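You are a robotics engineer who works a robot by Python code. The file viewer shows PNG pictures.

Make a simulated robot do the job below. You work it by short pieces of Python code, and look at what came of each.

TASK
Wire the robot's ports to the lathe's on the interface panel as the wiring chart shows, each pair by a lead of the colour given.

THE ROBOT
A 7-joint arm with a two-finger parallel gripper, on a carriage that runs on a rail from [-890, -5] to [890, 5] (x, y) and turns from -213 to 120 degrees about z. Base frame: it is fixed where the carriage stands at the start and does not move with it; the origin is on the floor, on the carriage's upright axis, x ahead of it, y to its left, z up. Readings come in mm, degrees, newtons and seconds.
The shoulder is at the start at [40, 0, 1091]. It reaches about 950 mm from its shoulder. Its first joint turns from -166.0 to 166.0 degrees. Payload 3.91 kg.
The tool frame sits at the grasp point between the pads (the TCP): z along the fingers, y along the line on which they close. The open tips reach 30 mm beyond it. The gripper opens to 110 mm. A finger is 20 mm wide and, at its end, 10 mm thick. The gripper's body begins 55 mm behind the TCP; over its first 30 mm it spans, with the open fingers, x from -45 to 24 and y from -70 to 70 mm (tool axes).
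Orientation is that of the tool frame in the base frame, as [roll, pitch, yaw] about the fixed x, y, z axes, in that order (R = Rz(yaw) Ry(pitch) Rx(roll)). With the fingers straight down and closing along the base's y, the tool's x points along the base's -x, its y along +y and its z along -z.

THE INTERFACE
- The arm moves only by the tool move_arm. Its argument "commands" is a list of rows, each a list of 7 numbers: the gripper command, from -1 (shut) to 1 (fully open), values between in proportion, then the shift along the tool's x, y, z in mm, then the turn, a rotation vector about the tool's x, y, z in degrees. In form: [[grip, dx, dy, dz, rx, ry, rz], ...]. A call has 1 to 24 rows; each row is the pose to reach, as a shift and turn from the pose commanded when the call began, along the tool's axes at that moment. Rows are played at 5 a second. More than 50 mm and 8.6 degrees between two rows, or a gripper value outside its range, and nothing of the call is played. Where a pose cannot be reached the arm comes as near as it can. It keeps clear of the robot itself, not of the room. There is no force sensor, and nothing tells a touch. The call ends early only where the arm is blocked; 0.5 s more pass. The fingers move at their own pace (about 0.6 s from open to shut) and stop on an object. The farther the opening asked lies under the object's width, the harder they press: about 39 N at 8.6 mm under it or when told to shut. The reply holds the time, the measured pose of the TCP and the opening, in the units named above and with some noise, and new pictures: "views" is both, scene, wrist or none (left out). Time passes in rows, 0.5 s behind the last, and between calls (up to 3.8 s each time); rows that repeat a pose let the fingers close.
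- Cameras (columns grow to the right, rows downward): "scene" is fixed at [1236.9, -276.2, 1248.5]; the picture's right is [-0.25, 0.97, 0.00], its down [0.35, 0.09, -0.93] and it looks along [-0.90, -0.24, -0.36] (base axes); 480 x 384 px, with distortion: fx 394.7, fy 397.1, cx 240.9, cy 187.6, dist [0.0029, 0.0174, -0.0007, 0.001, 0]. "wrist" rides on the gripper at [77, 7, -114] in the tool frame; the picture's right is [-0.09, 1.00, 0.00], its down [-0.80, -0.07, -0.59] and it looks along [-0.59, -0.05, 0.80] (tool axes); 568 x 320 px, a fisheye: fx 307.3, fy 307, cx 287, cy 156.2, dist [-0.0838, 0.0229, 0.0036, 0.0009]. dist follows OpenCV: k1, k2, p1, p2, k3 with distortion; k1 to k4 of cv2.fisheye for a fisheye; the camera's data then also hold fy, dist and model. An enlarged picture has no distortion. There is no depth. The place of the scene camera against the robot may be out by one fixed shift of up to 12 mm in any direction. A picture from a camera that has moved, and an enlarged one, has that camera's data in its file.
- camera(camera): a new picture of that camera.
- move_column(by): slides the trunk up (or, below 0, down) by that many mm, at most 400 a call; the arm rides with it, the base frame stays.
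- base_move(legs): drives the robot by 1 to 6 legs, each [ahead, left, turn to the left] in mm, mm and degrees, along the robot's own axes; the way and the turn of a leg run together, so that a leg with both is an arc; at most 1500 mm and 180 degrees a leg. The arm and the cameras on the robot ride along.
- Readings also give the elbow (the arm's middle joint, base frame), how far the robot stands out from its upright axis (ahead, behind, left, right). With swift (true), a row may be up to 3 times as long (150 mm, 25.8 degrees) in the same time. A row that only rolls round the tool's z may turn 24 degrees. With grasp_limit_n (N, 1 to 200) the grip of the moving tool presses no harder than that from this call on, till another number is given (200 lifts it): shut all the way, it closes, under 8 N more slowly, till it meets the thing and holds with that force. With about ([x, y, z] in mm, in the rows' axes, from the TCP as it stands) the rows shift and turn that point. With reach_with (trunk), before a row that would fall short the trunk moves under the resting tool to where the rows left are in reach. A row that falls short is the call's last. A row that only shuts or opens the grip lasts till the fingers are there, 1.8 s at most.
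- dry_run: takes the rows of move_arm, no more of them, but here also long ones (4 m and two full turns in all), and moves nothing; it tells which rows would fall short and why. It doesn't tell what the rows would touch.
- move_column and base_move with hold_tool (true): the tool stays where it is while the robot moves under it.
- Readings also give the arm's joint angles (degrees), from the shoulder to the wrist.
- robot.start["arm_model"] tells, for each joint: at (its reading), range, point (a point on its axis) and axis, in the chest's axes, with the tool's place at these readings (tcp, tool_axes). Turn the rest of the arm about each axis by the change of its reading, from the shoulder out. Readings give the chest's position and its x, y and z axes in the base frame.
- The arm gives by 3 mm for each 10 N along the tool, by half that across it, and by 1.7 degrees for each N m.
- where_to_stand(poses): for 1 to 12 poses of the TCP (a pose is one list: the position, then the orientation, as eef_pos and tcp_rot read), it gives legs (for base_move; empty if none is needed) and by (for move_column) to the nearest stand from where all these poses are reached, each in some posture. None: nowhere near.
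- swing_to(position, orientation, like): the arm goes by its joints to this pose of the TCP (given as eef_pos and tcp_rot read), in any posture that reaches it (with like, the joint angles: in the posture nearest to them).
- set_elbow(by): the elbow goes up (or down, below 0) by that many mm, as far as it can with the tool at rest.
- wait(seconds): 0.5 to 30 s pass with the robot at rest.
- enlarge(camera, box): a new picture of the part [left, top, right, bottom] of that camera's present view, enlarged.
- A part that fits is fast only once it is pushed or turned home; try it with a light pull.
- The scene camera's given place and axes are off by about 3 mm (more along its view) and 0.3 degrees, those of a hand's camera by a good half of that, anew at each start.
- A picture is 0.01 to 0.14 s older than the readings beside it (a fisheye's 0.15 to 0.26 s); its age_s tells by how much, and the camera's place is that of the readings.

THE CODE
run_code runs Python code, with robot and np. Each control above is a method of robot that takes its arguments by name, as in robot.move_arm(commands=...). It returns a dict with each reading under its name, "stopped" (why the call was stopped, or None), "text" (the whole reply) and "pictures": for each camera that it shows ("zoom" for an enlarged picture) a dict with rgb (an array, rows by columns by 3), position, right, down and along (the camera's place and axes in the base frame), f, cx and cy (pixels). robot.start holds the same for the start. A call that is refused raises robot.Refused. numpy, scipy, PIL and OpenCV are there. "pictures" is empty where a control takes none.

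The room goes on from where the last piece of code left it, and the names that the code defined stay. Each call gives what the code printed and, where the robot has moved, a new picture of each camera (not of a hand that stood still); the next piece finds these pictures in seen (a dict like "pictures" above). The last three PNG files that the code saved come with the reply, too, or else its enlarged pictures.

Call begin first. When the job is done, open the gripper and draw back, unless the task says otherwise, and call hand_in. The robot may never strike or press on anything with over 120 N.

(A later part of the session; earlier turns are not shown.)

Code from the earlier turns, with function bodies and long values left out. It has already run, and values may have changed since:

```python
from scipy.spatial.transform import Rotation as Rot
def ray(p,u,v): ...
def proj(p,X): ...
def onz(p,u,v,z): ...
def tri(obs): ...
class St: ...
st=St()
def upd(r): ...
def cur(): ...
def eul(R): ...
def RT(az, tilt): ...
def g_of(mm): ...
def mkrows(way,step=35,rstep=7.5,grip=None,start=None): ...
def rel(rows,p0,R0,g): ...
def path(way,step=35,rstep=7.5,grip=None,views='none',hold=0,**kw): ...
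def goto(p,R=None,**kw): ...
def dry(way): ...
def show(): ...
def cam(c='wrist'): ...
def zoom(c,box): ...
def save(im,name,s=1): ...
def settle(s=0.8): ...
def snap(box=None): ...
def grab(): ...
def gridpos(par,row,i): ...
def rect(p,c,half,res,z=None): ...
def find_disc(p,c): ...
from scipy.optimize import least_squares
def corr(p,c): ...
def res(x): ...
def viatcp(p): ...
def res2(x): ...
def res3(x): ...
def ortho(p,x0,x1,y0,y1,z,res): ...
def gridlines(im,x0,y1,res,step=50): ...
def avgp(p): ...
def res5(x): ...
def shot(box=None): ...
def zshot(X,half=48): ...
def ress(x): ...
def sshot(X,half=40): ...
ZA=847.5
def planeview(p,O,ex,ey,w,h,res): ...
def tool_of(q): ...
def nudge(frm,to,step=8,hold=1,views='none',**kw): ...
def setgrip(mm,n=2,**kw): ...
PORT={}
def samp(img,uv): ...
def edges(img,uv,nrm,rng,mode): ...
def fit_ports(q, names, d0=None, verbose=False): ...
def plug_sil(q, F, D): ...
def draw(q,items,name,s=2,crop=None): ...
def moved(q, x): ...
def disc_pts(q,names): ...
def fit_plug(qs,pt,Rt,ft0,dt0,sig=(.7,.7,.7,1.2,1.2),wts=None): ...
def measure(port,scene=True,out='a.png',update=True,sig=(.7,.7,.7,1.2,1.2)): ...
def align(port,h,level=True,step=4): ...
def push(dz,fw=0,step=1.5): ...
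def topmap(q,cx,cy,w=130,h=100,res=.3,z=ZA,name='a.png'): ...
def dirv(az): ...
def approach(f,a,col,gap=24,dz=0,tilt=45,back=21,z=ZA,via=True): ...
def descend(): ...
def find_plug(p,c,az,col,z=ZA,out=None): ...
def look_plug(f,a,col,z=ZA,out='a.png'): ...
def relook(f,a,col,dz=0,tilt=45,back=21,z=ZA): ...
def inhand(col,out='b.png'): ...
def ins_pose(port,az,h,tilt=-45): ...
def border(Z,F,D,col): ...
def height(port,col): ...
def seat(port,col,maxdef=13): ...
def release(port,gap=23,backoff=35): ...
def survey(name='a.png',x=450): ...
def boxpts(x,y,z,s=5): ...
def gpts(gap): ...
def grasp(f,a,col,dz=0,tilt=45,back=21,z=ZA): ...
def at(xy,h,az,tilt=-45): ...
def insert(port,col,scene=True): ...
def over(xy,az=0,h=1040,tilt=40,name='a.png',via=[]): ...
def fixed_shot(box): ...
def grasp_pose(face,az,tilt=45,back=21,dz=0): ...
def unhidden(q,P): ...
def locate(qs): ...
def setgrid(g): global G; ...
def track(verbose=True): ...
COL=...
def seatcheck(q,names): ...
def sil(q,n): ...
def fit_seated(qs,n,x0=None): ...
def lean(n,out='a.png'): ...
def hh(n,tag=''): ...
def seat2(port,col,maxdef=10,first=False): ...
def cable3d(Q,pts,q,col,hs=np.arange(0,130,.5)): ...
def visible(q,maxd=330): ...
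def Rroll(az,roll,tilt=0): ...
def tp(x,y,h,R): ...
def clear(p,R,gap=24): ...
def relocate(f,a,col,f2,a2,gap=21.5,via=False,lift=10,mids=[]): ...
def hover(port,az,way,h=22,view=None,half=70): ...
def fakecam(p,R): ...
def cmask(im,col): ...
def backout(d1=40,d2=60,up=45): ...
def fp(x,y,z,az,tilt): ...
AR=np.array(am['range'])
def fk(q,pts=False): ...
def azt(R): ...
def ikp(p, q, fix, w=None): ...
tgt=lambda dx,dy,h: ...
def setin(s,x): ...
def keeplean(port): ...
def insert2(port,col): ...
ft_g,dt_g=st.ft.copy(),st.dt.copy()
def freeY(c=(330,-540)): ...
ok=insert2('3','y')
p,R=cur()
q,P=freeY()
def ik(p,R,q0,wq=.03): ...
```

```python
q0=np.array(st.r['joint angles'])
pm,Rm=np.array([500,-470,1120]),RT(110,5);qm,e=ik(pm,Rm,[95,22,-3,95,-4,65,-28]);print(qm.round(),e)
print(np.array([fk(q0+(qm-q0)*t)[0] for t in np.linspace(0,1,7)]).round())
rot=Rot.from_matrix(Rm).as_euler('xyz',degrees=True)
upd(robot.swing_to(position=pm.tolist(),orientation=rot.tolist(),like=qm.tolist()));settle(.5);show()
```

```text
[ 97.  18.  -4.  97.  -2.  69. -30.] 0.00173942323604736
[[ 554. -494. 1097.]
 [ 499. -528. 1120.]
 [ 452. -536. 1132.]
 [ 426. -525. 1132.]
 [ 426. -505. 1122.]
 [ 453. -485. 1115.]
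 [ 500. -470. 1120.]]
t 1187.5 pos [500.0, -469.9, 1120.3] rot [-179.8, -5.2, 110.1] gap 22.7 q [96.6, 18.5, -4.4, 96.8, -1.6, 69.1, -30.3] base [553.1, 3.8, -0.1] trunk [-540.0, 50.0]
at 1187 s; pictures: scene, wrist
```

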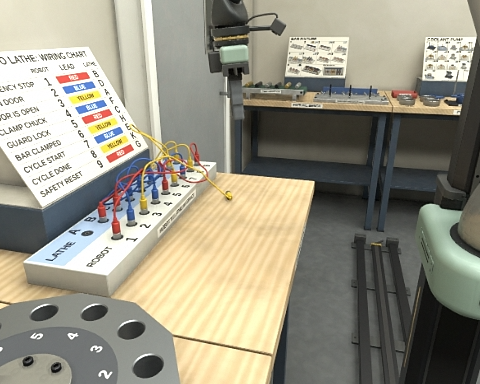

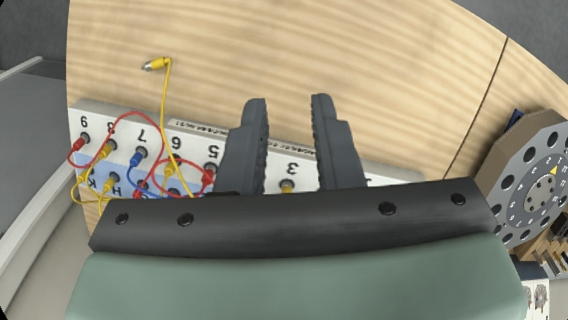

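```python
upd(robot.base_move(legs=[[-120,0,0]],hold_tool=True));show()
via=[(np.array([420,-490,1080]),RT(165,25))]
t=dry(via+[(np.r_[326,-539,1010]-dirv(205)*50,RT(205,45)),grasp_pose([308,-548,ZA],205)]);print(t);assert t.startswith('every')
Q=over((326,-539),205,h=1020,tilt=45,via=via);show();print(st.r['elbow'])
r=find_plug(Q,[326,-539],205,'y');print(r)
```

```text
t 1190.6 pos [497.3, -468.6, 1120.1] rot [-179.8, -5.2, 110.0] gap 22.7 q [85.1, 17.4, -1.3, 98.3, -1.4, 69.2, -15.9] base [434.8, 3.8, 0.2] trunk [-540.0, 50.0]
every row is in reach
t 1194.4 pos [373.3, -519.6, 1019.6] rot [179.8, -44.8, -154.7] gap 110.0 q [81.8, 26.5, -5.3, 114.0, -66.7, 42.9, -58.8] base [434.8, 3.8, 0.2] trunk [-540.0, 50.0]
[499.5, -199.8, 1416.8]
(array([ 307.79, -547.24,  847.5 ]), np.float64(203.58036429260395), np.float64(0.7848609424759783))
at 1194 s; pictures: scene, wrist, a.png
```

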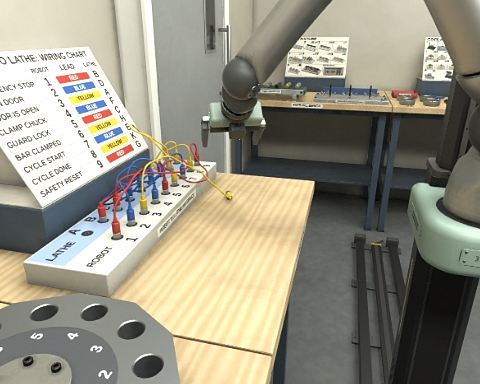

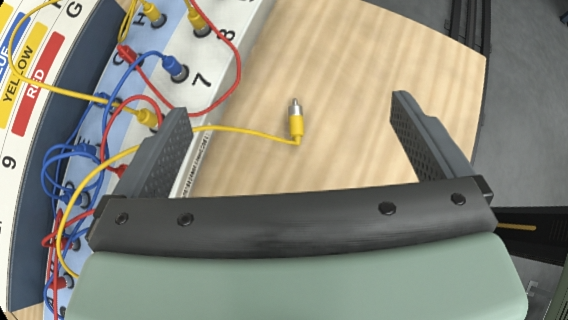

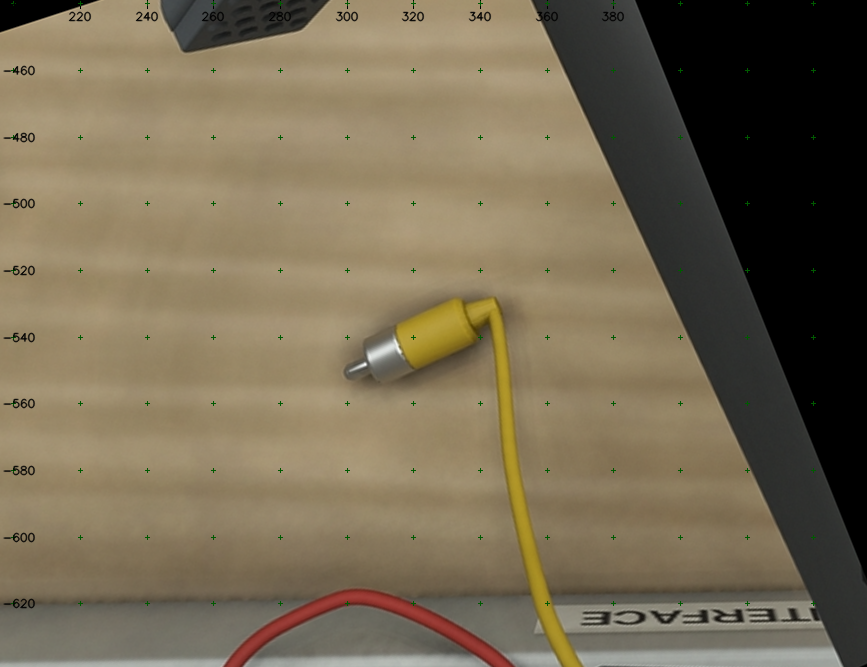

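```python
f2,a2=np.array([352,-447,ZA]),140
print(clear(*grasp_pose(f2,a2)),clear(*grasp_pose(r[0],r[1],back=10)),dry([grasp_pose(r[0],r[1],back=10),grasp_pose(f2,a2)]))
f,a=approach(r[0],r[1],'y',gap=24,dz=2,back=10,via=False)
descend();f,a=relook(f,a,'y',2,45,10);show()
```

```text
{'panel': 60.9, 'stand': 216.9, 'plugs': {}} {'panel': 49.0, 'stand': 227.4, 'plugs': {}} every row is in reach
plug [ 307.83 -547.06  847.5 ] az 204.6 w 0.87 err [ 0.52 -0.45  9.27]
at grasp err [ 0.75 -0.55 -1.1 ]
plug [ 308.65 -547.3   847.5 ] az 204.3 w 0.88 err [-0.12 -0.21 -1.1 ]
t 1199.6 pos [330.5, -538.2, 870.7] rot [180.0, -45.3, -155.2] gap 23.9 q [81.5, 47.1, -12.2, 110.1, -85.3, 32.0, -34.7] base [434.8, 3.8, 0.2] trunk [-540.0, 50.0]
at 1200 s; pictures: scene, wrist, a.png
```

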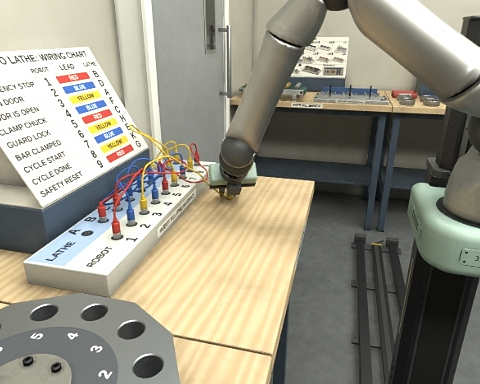

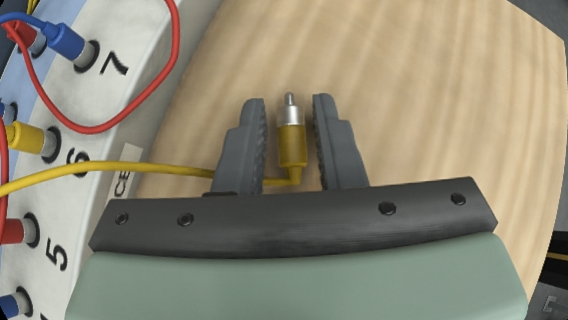

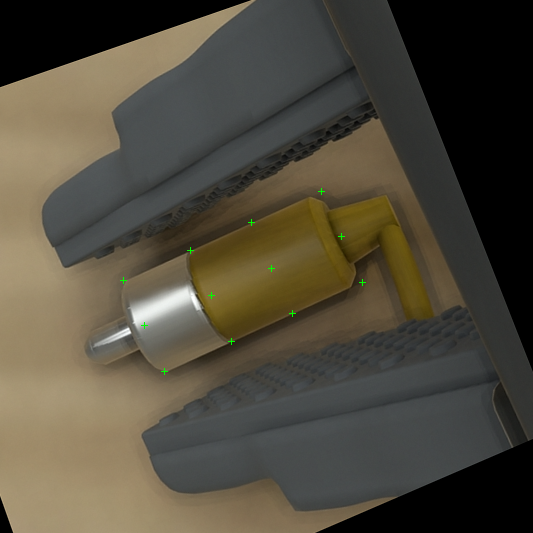

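```python
setgrip(0,n=4);g=st.r['finger_gap'];print(g);assert 12<g<14.8
p,R=cur();p2,R2=grasp_pose(f2,a2,back=10,dz=1.0)
path([(p+[0,0,10],R),(p2+[0,0,10],R2)],step=6,rstep=3);settle(1.5);goto(p2,R2,step=4);settle(1.5);show()
W=shot();save(W['rgb'],'b.png',1.5)
setgrip(19,n=3);settle(.5)
f,a=relook(f2,a2,'y');show()
save(sshot(np.array([400,-540,890]),70),'c.png',1.5)
```

```text
14.1
t 1210.0 pos [369.9, -462.2, 871.2] rot [-180.0, -45.3, 140.0] gap 14.1 q [85.9, 53.3, -4.4, 92.8, -31.5, 69.7, -28.8] base [434.8, 3.8, 0.2] trunk [-540.0, 50.0]
plug [ 352.95 -447.07  847.5 ] az 141.4 w 0.89 err [-8.96  6.89  0.49]
t 1211.5 pos [369.9, -462.2, 871.2] rot [-180.0, -45.3, 140.0] gap 18.8 q [85.9, 53.3, -4.4, 92.8, -31.5, 69.7, -28.8] base [434.8, 3.8, 0.2] trunk [-540.0, 50.0]
at 1212 s; pictures: scene, wrist, b.png, a.png, c.png
```

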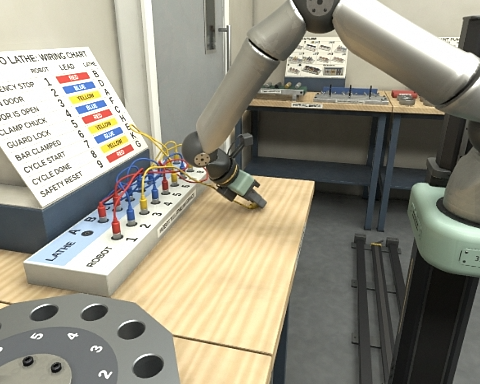

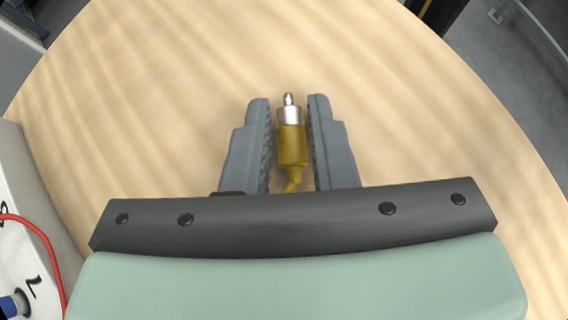

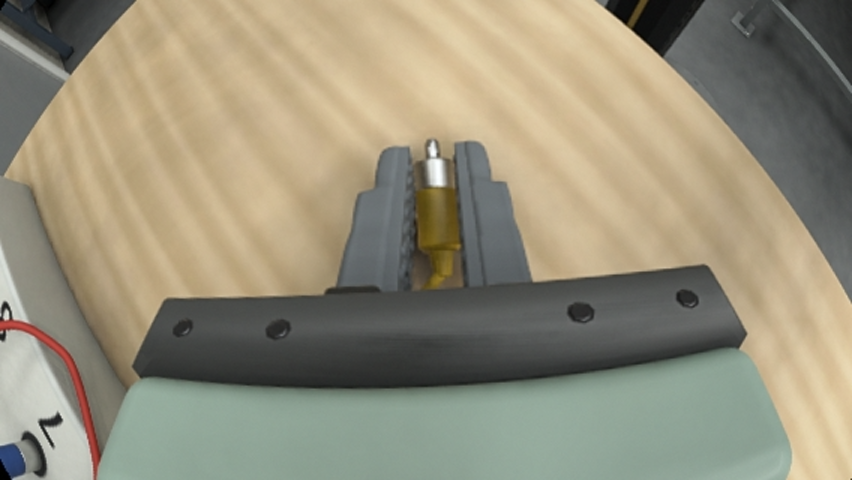

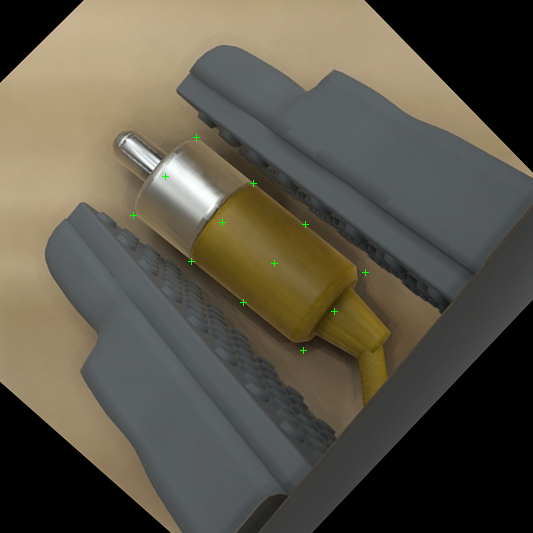

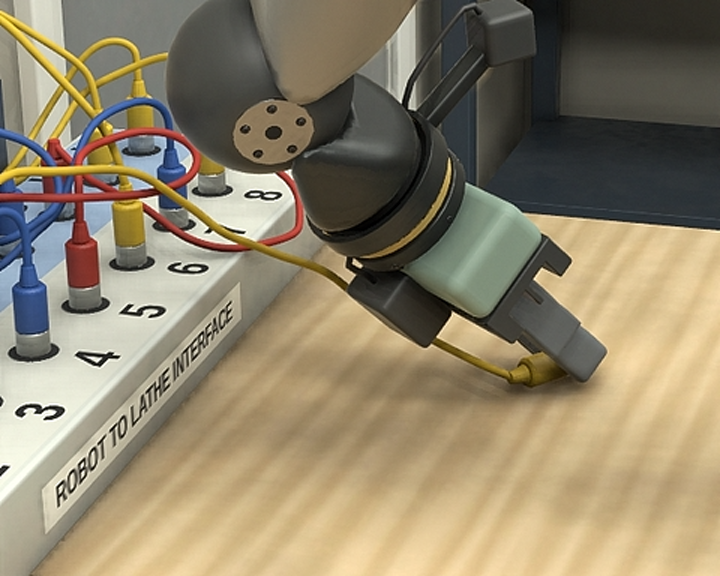

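```python
setgrip(23,n=3);settle(.5);f,a=relook(f,a,'y')
grasp(f,a,'y');show();ft_g,dt_g=st.ft.copy(),st.dt.copy()
```

```text
plug [ 353.06 -446.87  847.5 ] az 140.7 w 0.89 err [-8.81  7.    0.49]
at grasp err [ 0.04 -0.18  0.33]
plug [ 353.1  -446.74  847.5 ] az 141.0 w 0.87 err [-0.12 -0.45  0.33]
inhand s -0.1 fit [-0.21  0.1  -0.2   0.11 -0.22] gap 13.5
t 1218.1 pos [379.7, -467.7, 914.9] rot [-179.8, -44.9, 140.8] gap 13.5 q [85.8, 48.8, -3.4, 93.1, -31.6, 73.3, -30.6] base [434.8, 3.8, 0.2] trunk [-540.0, 50.0]
at 1218 s; pictures: scene, wrist, a.png, b.png
```

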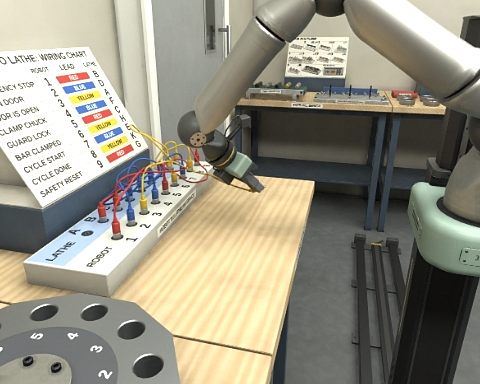

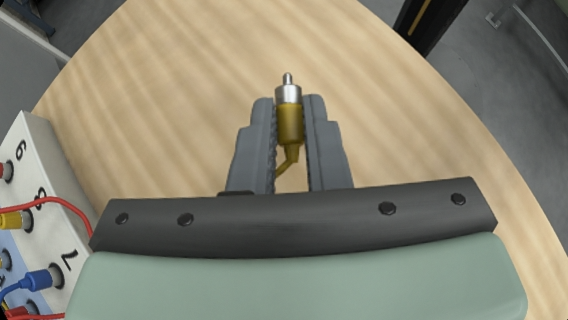

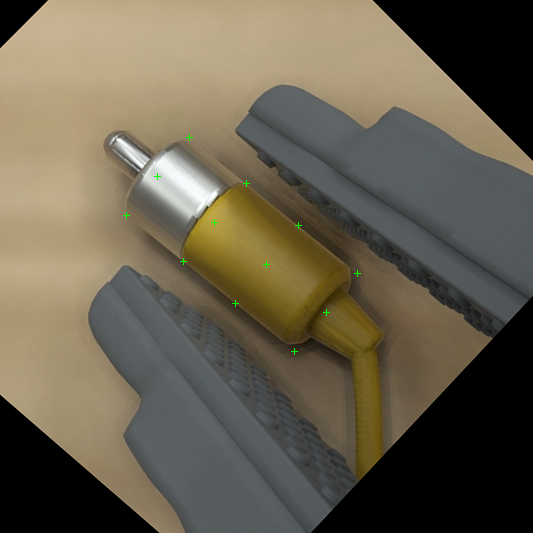

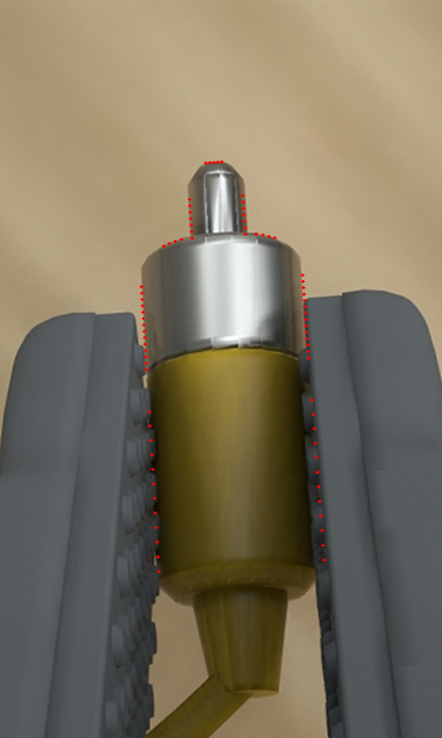

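```python
w=[fp(395,-460,960,130,32),fp(480,-490,1020,90,12)]
t=dry(w);print(t);assert t.startswith('every')
path(w,step=16,rstep=4.5)
upd(robot.base_move(legs=[[160,0,0]],hold_tool=True));show()
w=[fp(570,-560,1050,40,0),fp(630,-640,1060,15,-45)]
t=dry(w);print(t);assert t.startswith('every')
path(w,step=16,rstep=4.5)
upd(robot.base_move(legs=[[150,0,0]],hold_tool=True));upd(robot.move_column(by=-30,hold_tool=True));show();print(st.r['elbow'])
save(sshot(PORT['2']+[0,0,80],100),'c.png',1.5)
print([(az,clear(*ins_pose('A',az,0))) for az in (5,10,15,20,25)])
```

```text
every row is in reach
t 1225.5 pos [480.3, -509.5, 1058.3] rot [-179.8, -12.0, 89.9] gap 13.5 q [102.3, 33.3, -4.8, 84.5, -1.0, 73.9, -16.1] base [594.9, 2.7, -0.1] trunk [-540.0, 50.0]
every row is in reach
t 1235.4 pos [649.8, -633.7, 1094.1] rot [-179.8, 45.3, 15.2] gap 13.5 q [65.9, 41.8, -38.9, 77.4, -22.1, 53.9, 82.6] base [745.5, 1.5, 0.2] trunk [-510.0, 80.0]
[873.4, -257.6, 1329.4]
[(5, {'panel': 6.5, 'stand': 32.3, 'plugs': {}}), (10, {'panel': 6.5, 'stand': 37.7, 'plugs': {}}), (15, {'panel': 6.5, 'stand': 42.9, 'plugs': {}}), (20, {'panel': 6.5, 'stand': 48.0, 'plugs': {}}), (25, {'panel': 6.5, 'stand': 53.1, 'plugs': {'1': 24.4}})]
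at 1235 s; pictures: scene, wrist, c.png
```

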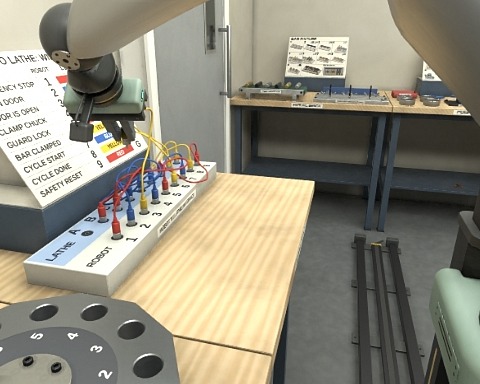

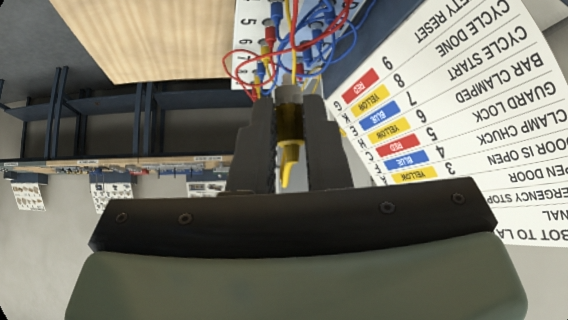

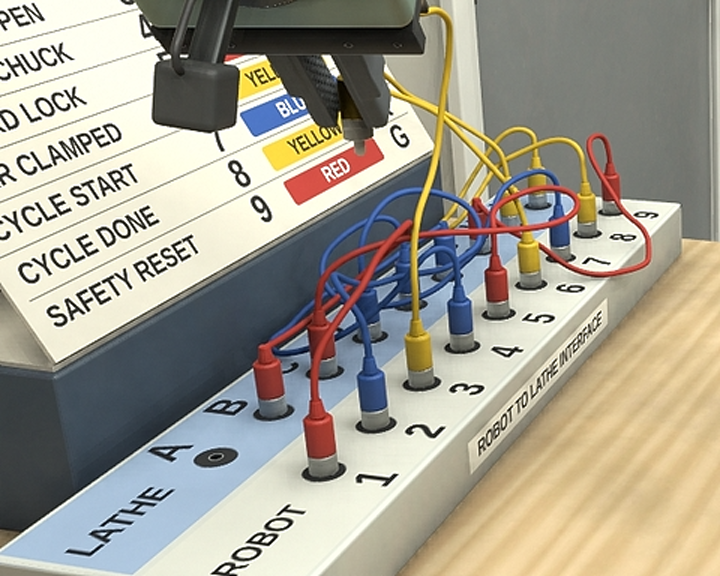

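```python
w=[fp(675,-710,1020,15,-45),fp(680,-728,965,15,-45),at((672,-727),40,15),ins_pose('A',15,20)]
t=dry(w+[ins_pose('A',15,-9)]);print(t,[clear(*x) for x in w]);assert t.startswith('every')
path(w,step=10,rstep=3);settle(.8);show();print(st.r['elbow']);track()
st.ft,st.dt=ft_g.copy(),dt_g.copy();m=measure('A',sig=(.7,.7,.7,.15,.8))
save(sshot(PORT['B']+[0,30,40],65),'c.png',1.5)
```

```text
every row is in reach [{'panel': 141.4, 'stand': 103.5, 'plugs': {}}, {'panel': 86.4, 'stand': 62.2, 'plugs': {}}, {'panel': 46.5, 'stand': 52.4, 'plugs': {}}, {'panel': 26.5, 'stand': 47.9, 'plugs': {}}]
t 1241.5 pos [682.6, -721.2, 940.0] rot [-179.8, 44.6, 15.1] gap 13.5 q [71.6, 65.4, -34.8, 56.1, -15.5, 55.1, 87.8] base [745.5, 1.5, 0.2] trunk [-510.0, 80.0]
[876.3, -342.0, 1196.4]
panel moved now [0.02 0.02] -0.01 deg | total [-4.02  7.97] 1.52 deg n 654 of 654
A camfix [-1.62  0.18 -0.67  0.08  0.17  0.04] {'n': 263, 'of': 268, 'rms': 0.27} inhand d [-0.19 -0.11  0.11  0.02  0.38] | tip [-1.36 -1.06  9.81] face h 19.6 lean [0.3  0.15]
at 1241 s; pictures: scene, wrist, a.png, c.png
```

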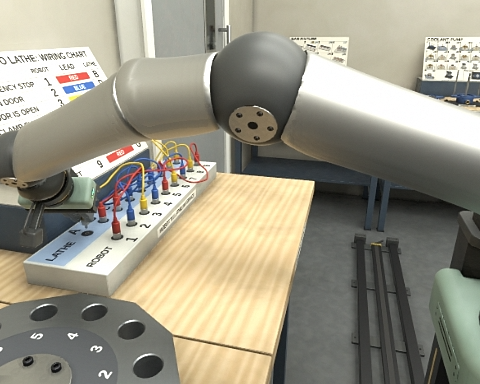

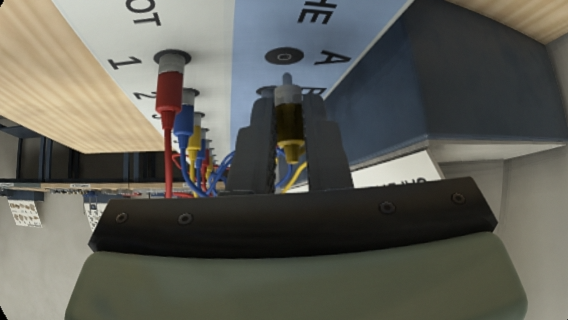

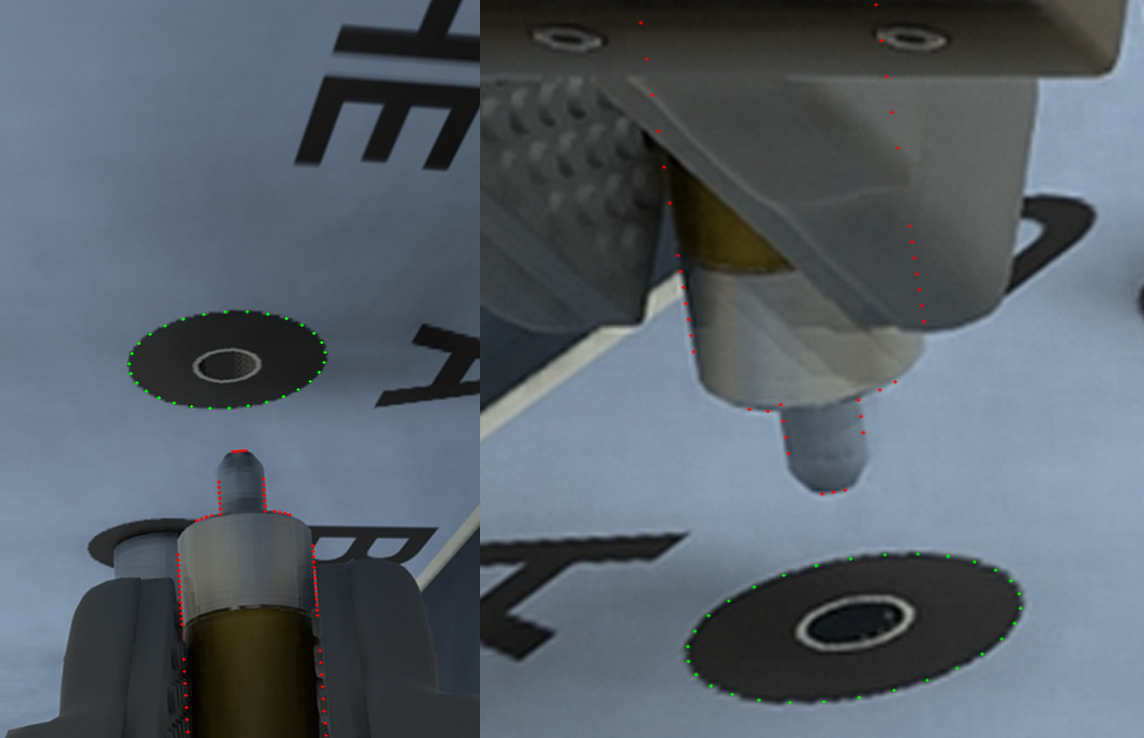

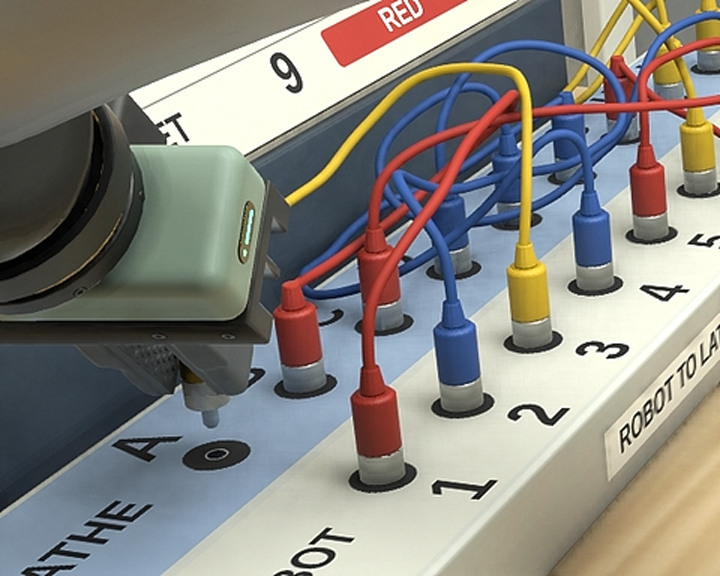

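```python
ok=insert2('A','y');print(ok);show();save(st.Z,'a.png')
save(sshot(PORT['A']+[0,20,30],50),'c.png',1.5)
```

```text
A camfix [-1.32 -0.09 -0.67  0.04  0.14  0.24] {'n': 219, 'of': 232, 'rms': 0.32} inhand d [-0.01 -0.01  0.04  0.01 -0.  ] | tip [0.23 0.38 2.56] face h 12.4 lean [-0.17  0.04]
face [ 0.27  0.37 12.4 ]
 cmd 5.5 hand [-0.04 -0.05  6.93] slip 0.00 plug h 6.93
 cmd 2.5 hand [-0.03 -0.04  5.94] slip 0.00 plug h 5.94
 cmd -0.5 hand [-0.08 -0.06  4.81] slip 0.00 plug h 4.81
 cmd -3.5 hand [-0.14  0.01  1.1 ] slip 0.00 plug h 1.10
 cmd -6.5 hand [-0.07  0.01  0.07] slip 0.00 plug h 0.07
 cmd -8.5 hand [-0.08 -0.01  0.06] slip 0.00 plug h 0.06
 light pull: plug h 0.09
panel moved now [0.02 0.01] -0.00 deg | total [-4.    7.98] 1.52 deg n 620 of 621
True
t 1256.1 pos [684.9, -718.9, 920.6] rot [-179.9, 45.3, 15.1] gap 13.5 q [70.9, 67.1, -35.4, 56.8, -15.5, 53.5, 89.4] base [745.5, 1.5, 0.2] trunk [-510.0, 80.0]
at 1256 s; pictures: scene, wrist, b.png, a.png, c.png
```

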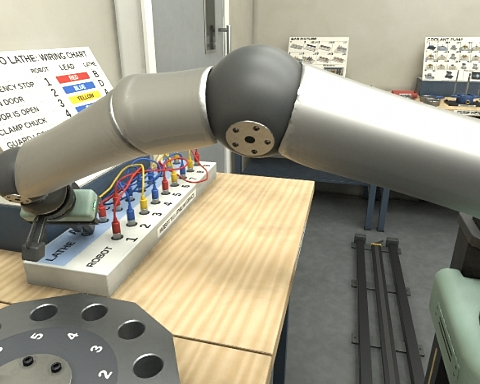

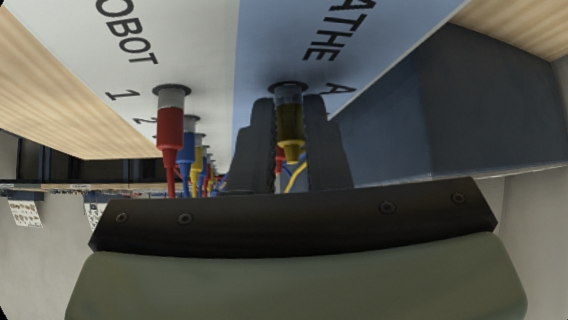

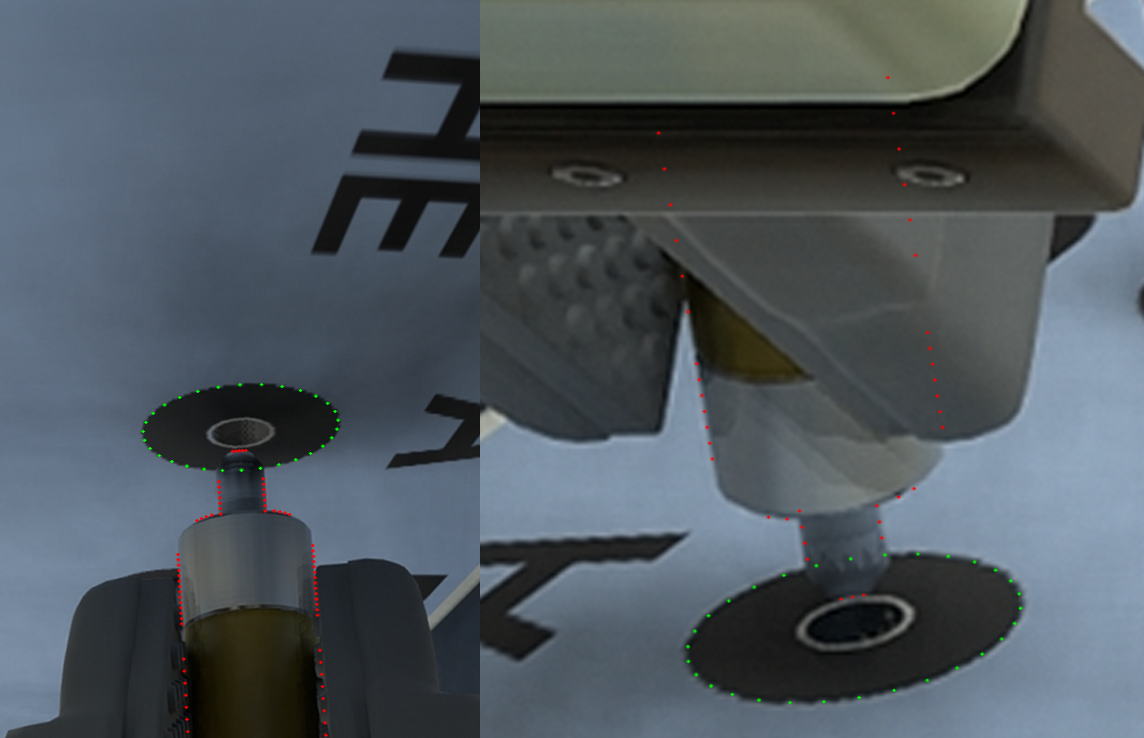

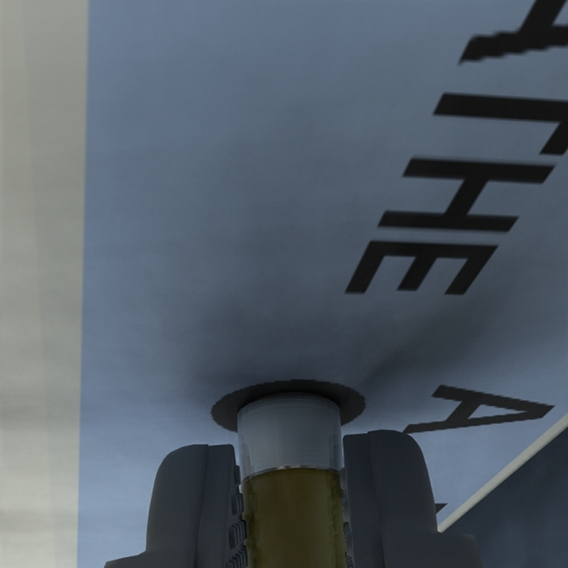

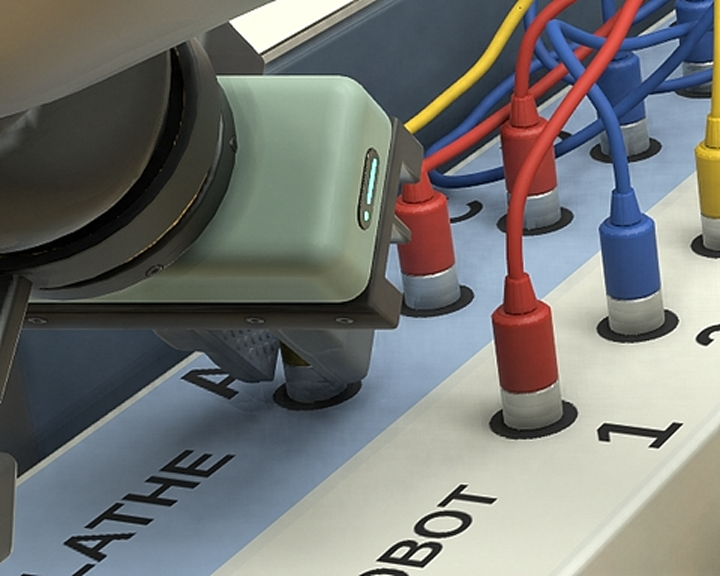

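```python
setgrip(22,n=3);p,R=cur()
goto(p-R[:,2]*40+[0,0,3],R,step=7)
goto(p-R[:,2]*60+[0,10,90],R,step=12)
goto(np.array([720,-540,1090]),R,step=20);settle(.5);show()
upd(robot.move_column(by=30,hold_tool=True));upd(robot.base_move(legs=[[-130,0,0]],hold_tool=True))
track()
q=sshot(PORT['2']+[0,-30,30],60);save(q,'a.png',1.5);print(seatcheck(q,['1','2','3','4','A','B','C']))
q=sshot(PORT['6']+[0,-30,30],45);save(q,'b.png',1.5);print(seatcheck(q,['4','5','6','7','8','9']))
COL.update({'5':'r','C':'r','1':'r','B':'r','3':'y','A':'y'});print(COL,sorted(st.full))
```

```text
t 1264.0 pos [720.6, -538.4, 1089.0] rot [-179.9, 45.3, 15.1] gap 22.8 q [47.5, 30.5, -45.4, 98.9, -29.6, 52.2, 95.3] base [745.5, 1.5, 0.2] trunk [-510.0, 80.0]
panel moved now [-0.01 -0.  ] 0.00 deg | total [-4.01  7.98] 1.53 deg n 635 of 635
{'1': 0.75, '2': 0.7, '3': 0.5, '4': 0.5, 'A': 0.4, 'B': 0.7, 'C': 0.5}
{'4': 0.45, '5': 0.55, '6': 0.55, '7': 0.55, '8': 0.6, '9': 0.3}
{'K': 'y', '8': 'y', 'H': 'y', '6': 'y', '3': 'y', 'A': 'y', '9': 'r', 'G': 'r', '5': 'r', 'C': 'r', '1': 'r', 'B': 'r', '2': 'b', 'D': 'b', '4': 'b', 'F': 'b', '7': 'b', 'E': 'b'} ['1', '2', '3', '4', '5', '6', '7', '8', '9', 'A', 'B', 'C', 'D', 'E', 'F', 'G', 'H', 'K']
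at 1268 s; pictures: scene, wrist, a.png, b.png
```

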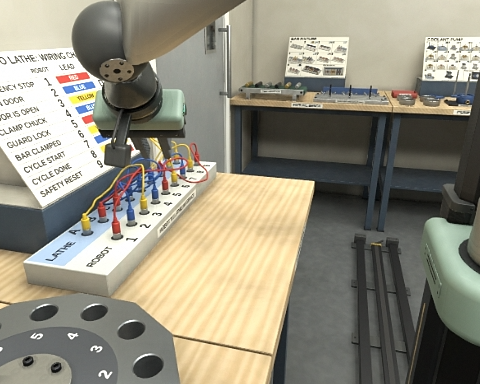

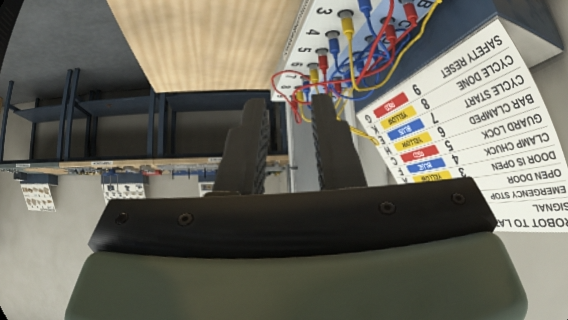

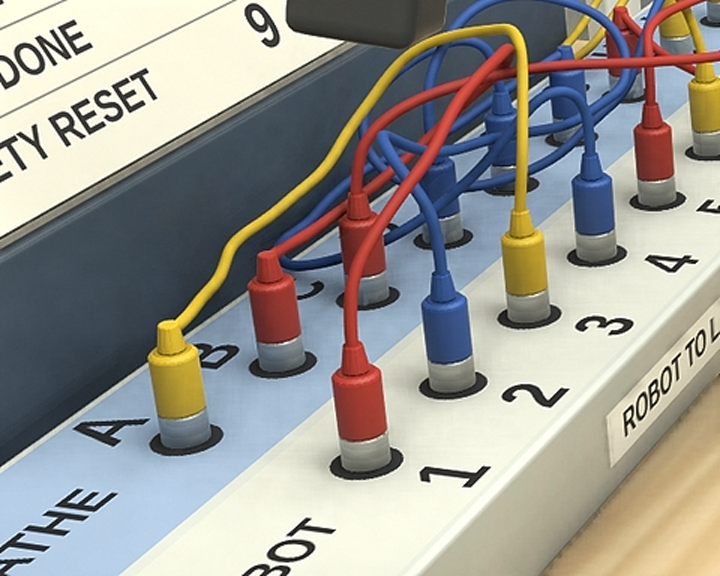

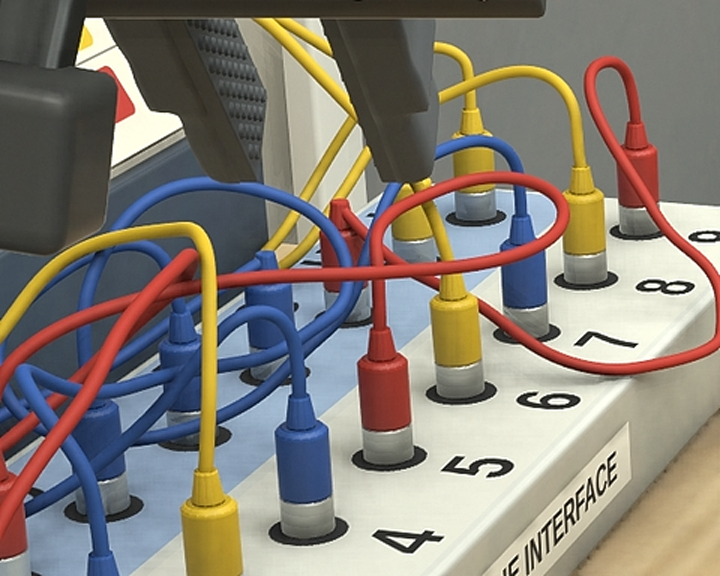

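```python
w=[(np.array([620,-500,1080]),RT(30,-10)),(np.array([570,-500,1050]),RT(90,0)),(np.array([560,-555,975]),RT(90,-18))]
t=dry(w);print(t);assert t.startswith('every')
path(w,step=20,rstep=6,grip=g_of(110));settle(.6);show()
```

```text
every row is in reach
t 1273.8 pos [559.1, -556.1, 975.2] rot [-179.9, 17.8, 90.0] gap 110.2 q [94.0, 30.8, -8.6, 105.0, 16.5, 27.9, -24.2] base [609.9, 1.9, 0.0] trunk [-538.0, 52.0]
at 1274 s; pictures: scene, wrist
```

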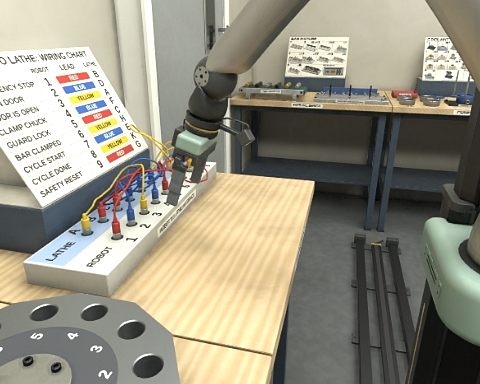

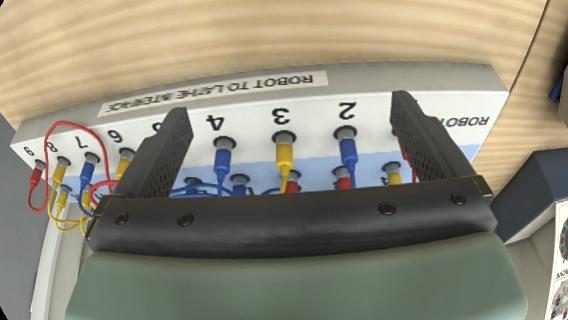

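```python
goto(np.array([545,-550,965]),RT(90,-28),step=10);settle(.6)
def chk(name,names):
    W=shot();Z=shot([190,40,390,190]);x,info,E=locate([W,Z]);Z=moved(Z,x)
    names=[n for n in names if 20<proj(Z,PORT[n])[0]<Z['rgb'].shape[1]-20]
    print(info,seatcheck(Z,names));save(np.ascontiguousarray(Z['rgb'][::-1,::-1]),name,1.8);return Z
ALL=list('123456789ABCDEFGHK')
Za=chk('a.png',ALL)
upd(robot.base_move(legs=[[-140,0,0]]));settle(.6);show();Zb=chk('b.png',ALL)
upd(robot.base_move(legs=[[-105,0,0]]));settle(.6);show();Zc=chk('c.png',ALL)
```

```text
{'n': 566, 'of': 576, 'rms': 0.21} {'2': 0.7, '3': 0.55, '4': 0.45, 'B': 0.7, 'C': 0.4, 'D': 0.8, 'E': 0.75}
t 1277.3 pos [402.6, -550.2, 965.2] rot [-179.9, 28.3, 89.9] gap 110.2 q [106.2, 29.1, 3.5, 113.1, 24.2, 11.2, -36.2] base [470.9, 1.0, -0.2] trunk [-538.0, 52.0]
{'n': 660, 'of': 662, 'rms': 0.19} {'5': 0.65, '6': 0.85, '7': 0.5, 'D': 0.8, 'E': 1.0, 'F': 0.7, 'G': 0.65}
t 1279.3 pos [297.8, -551.1, 964.3] rot [-179.9, 28.3, 89.9] gap 110.2 q [106.2, 29.1, 3.5, 113.1, 24.2, 11.2, -36.2] base [363.1, 3.5, -0.2] trunk [-538.0, 52.0]
{'n': 564, 'of': 571, 'rms': 0.19} {'6': 0.95, '7': 0.55, '8': 0.7, '9': 0.7, 'F': 0.55, 'G': 0.95, 'H': 0.6, 'K': 0.75}
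at 1279 s; pictures: scene, wrist, a.png, b.png, c.png
```

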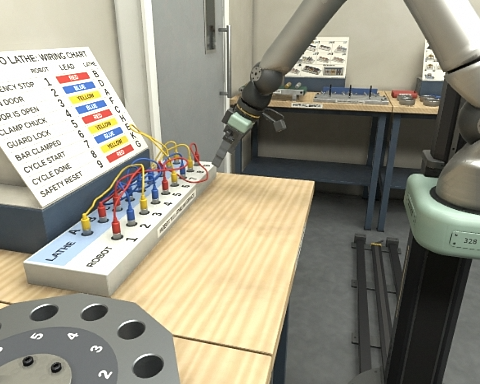

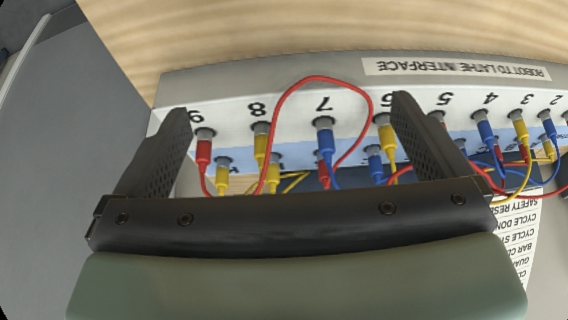

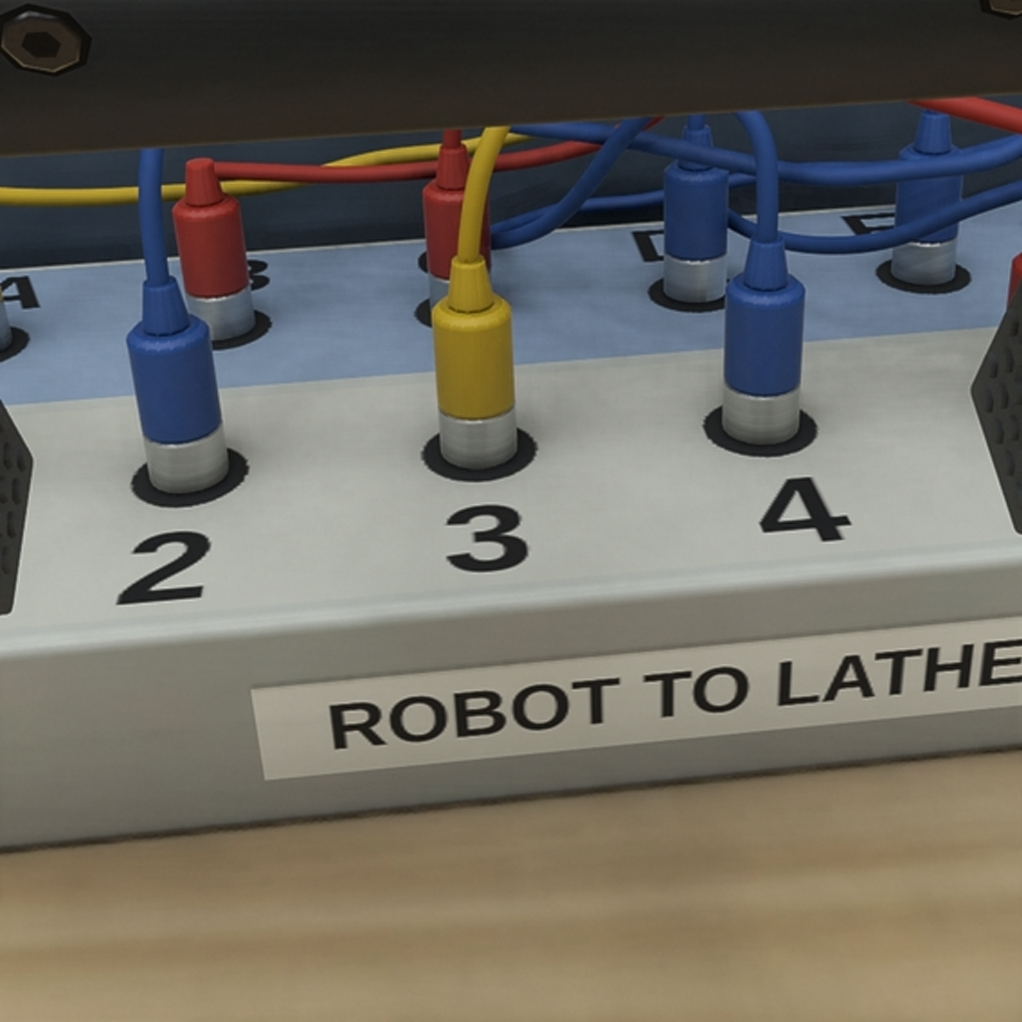

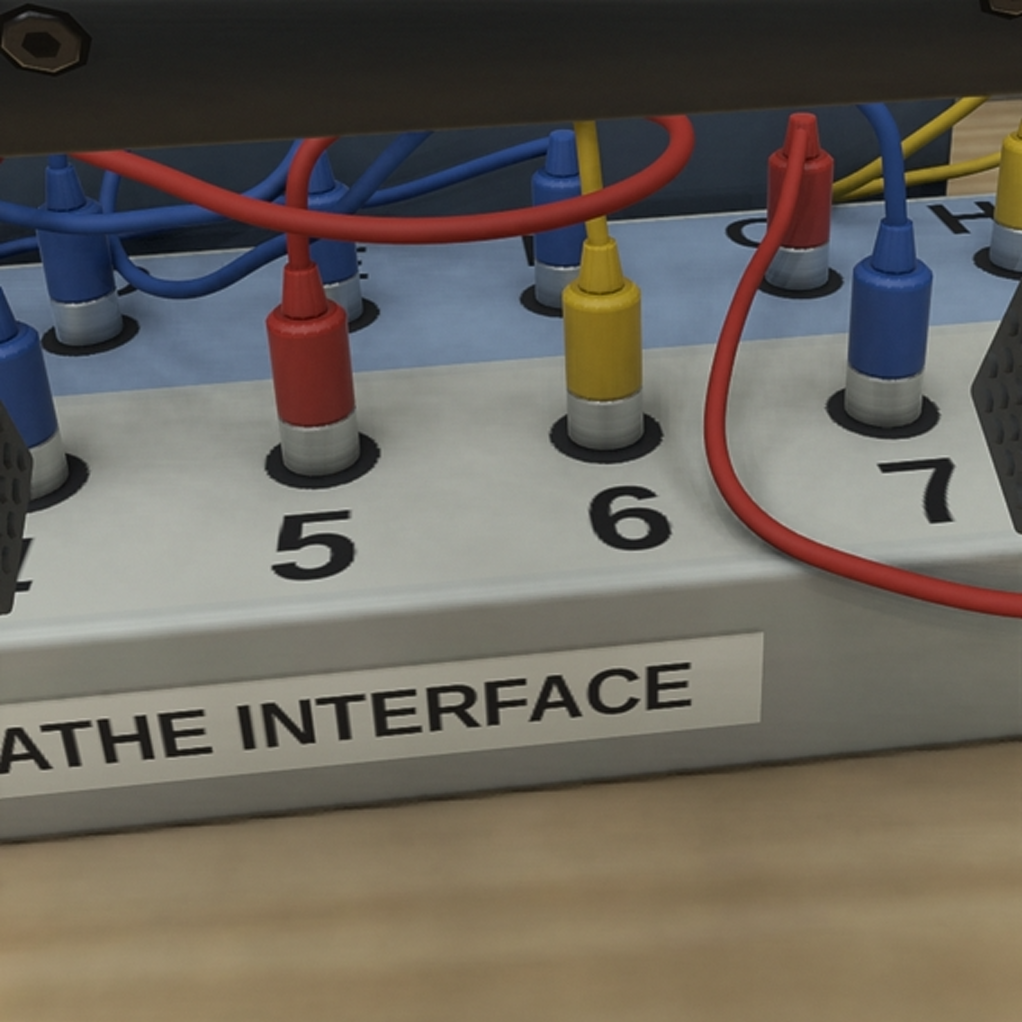

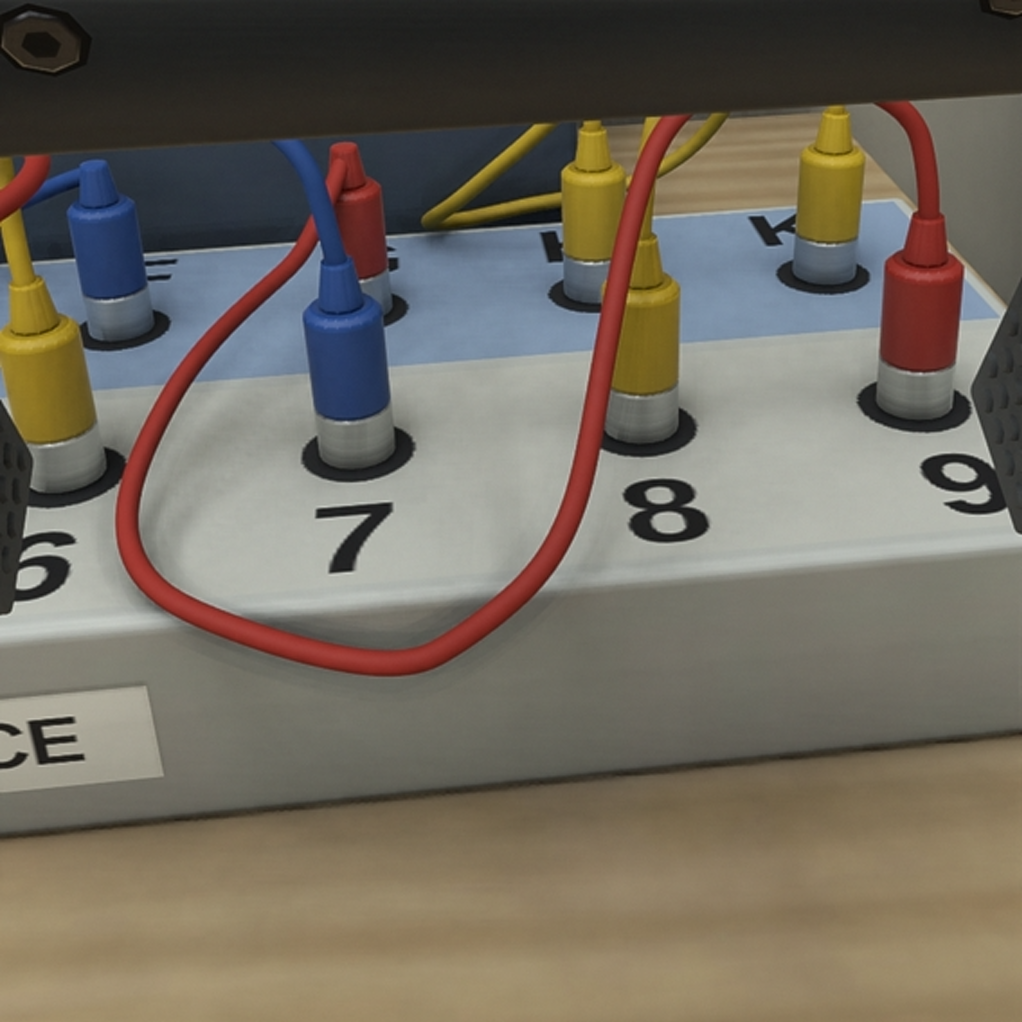

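```python
p,R=cur();goto(p+[0,70,60],R,step=15)
w=[(np.array([330,-450,1150]),RT(90,-5))]
t=dry(w);print(t);assert t.startswith('every');path(w,step=20)
upd(robot.base_move(legs=[[110,0,0]]));settle(.5)
w=[(np.array([440,-560,1150]),RT(90,0))]
t=dry(w);print(t);assert t.startswith('every');path(w,step=20,rstep=5);settle(.6);show()
Z=shot([150,0,430,200]);save(np.ascontiguousarray(Z['rgb'][::-1,::-1]),'a.png',1.8)
q=zoom('scene',[0,40,150,215]);save(q['rgb'],'b.png',2)
q=zoom('scene',[70,115,225,255]);save(q['rgb'],'c.png',2)
track()
```

```text
every row is in reach
every row is in reach
t 1287.8 pos [438.3, -560.0, 1150.6] rot [-179.7, 0.3, 90.0] gap 110.2 q [92.7, 27.6, -7.4, 77.6, 3.4, 74.8, -10.1] base [479.2, 0.9, -0.4] trunk [-538.0, 52.0]
panel moved now [-0.  0.] -0.00 deg | total [-4.01  7.98] 1.53 deg n 634 of 634
at 1288 s; pictures: scene, wrist, a.png, b.png, c.png
```

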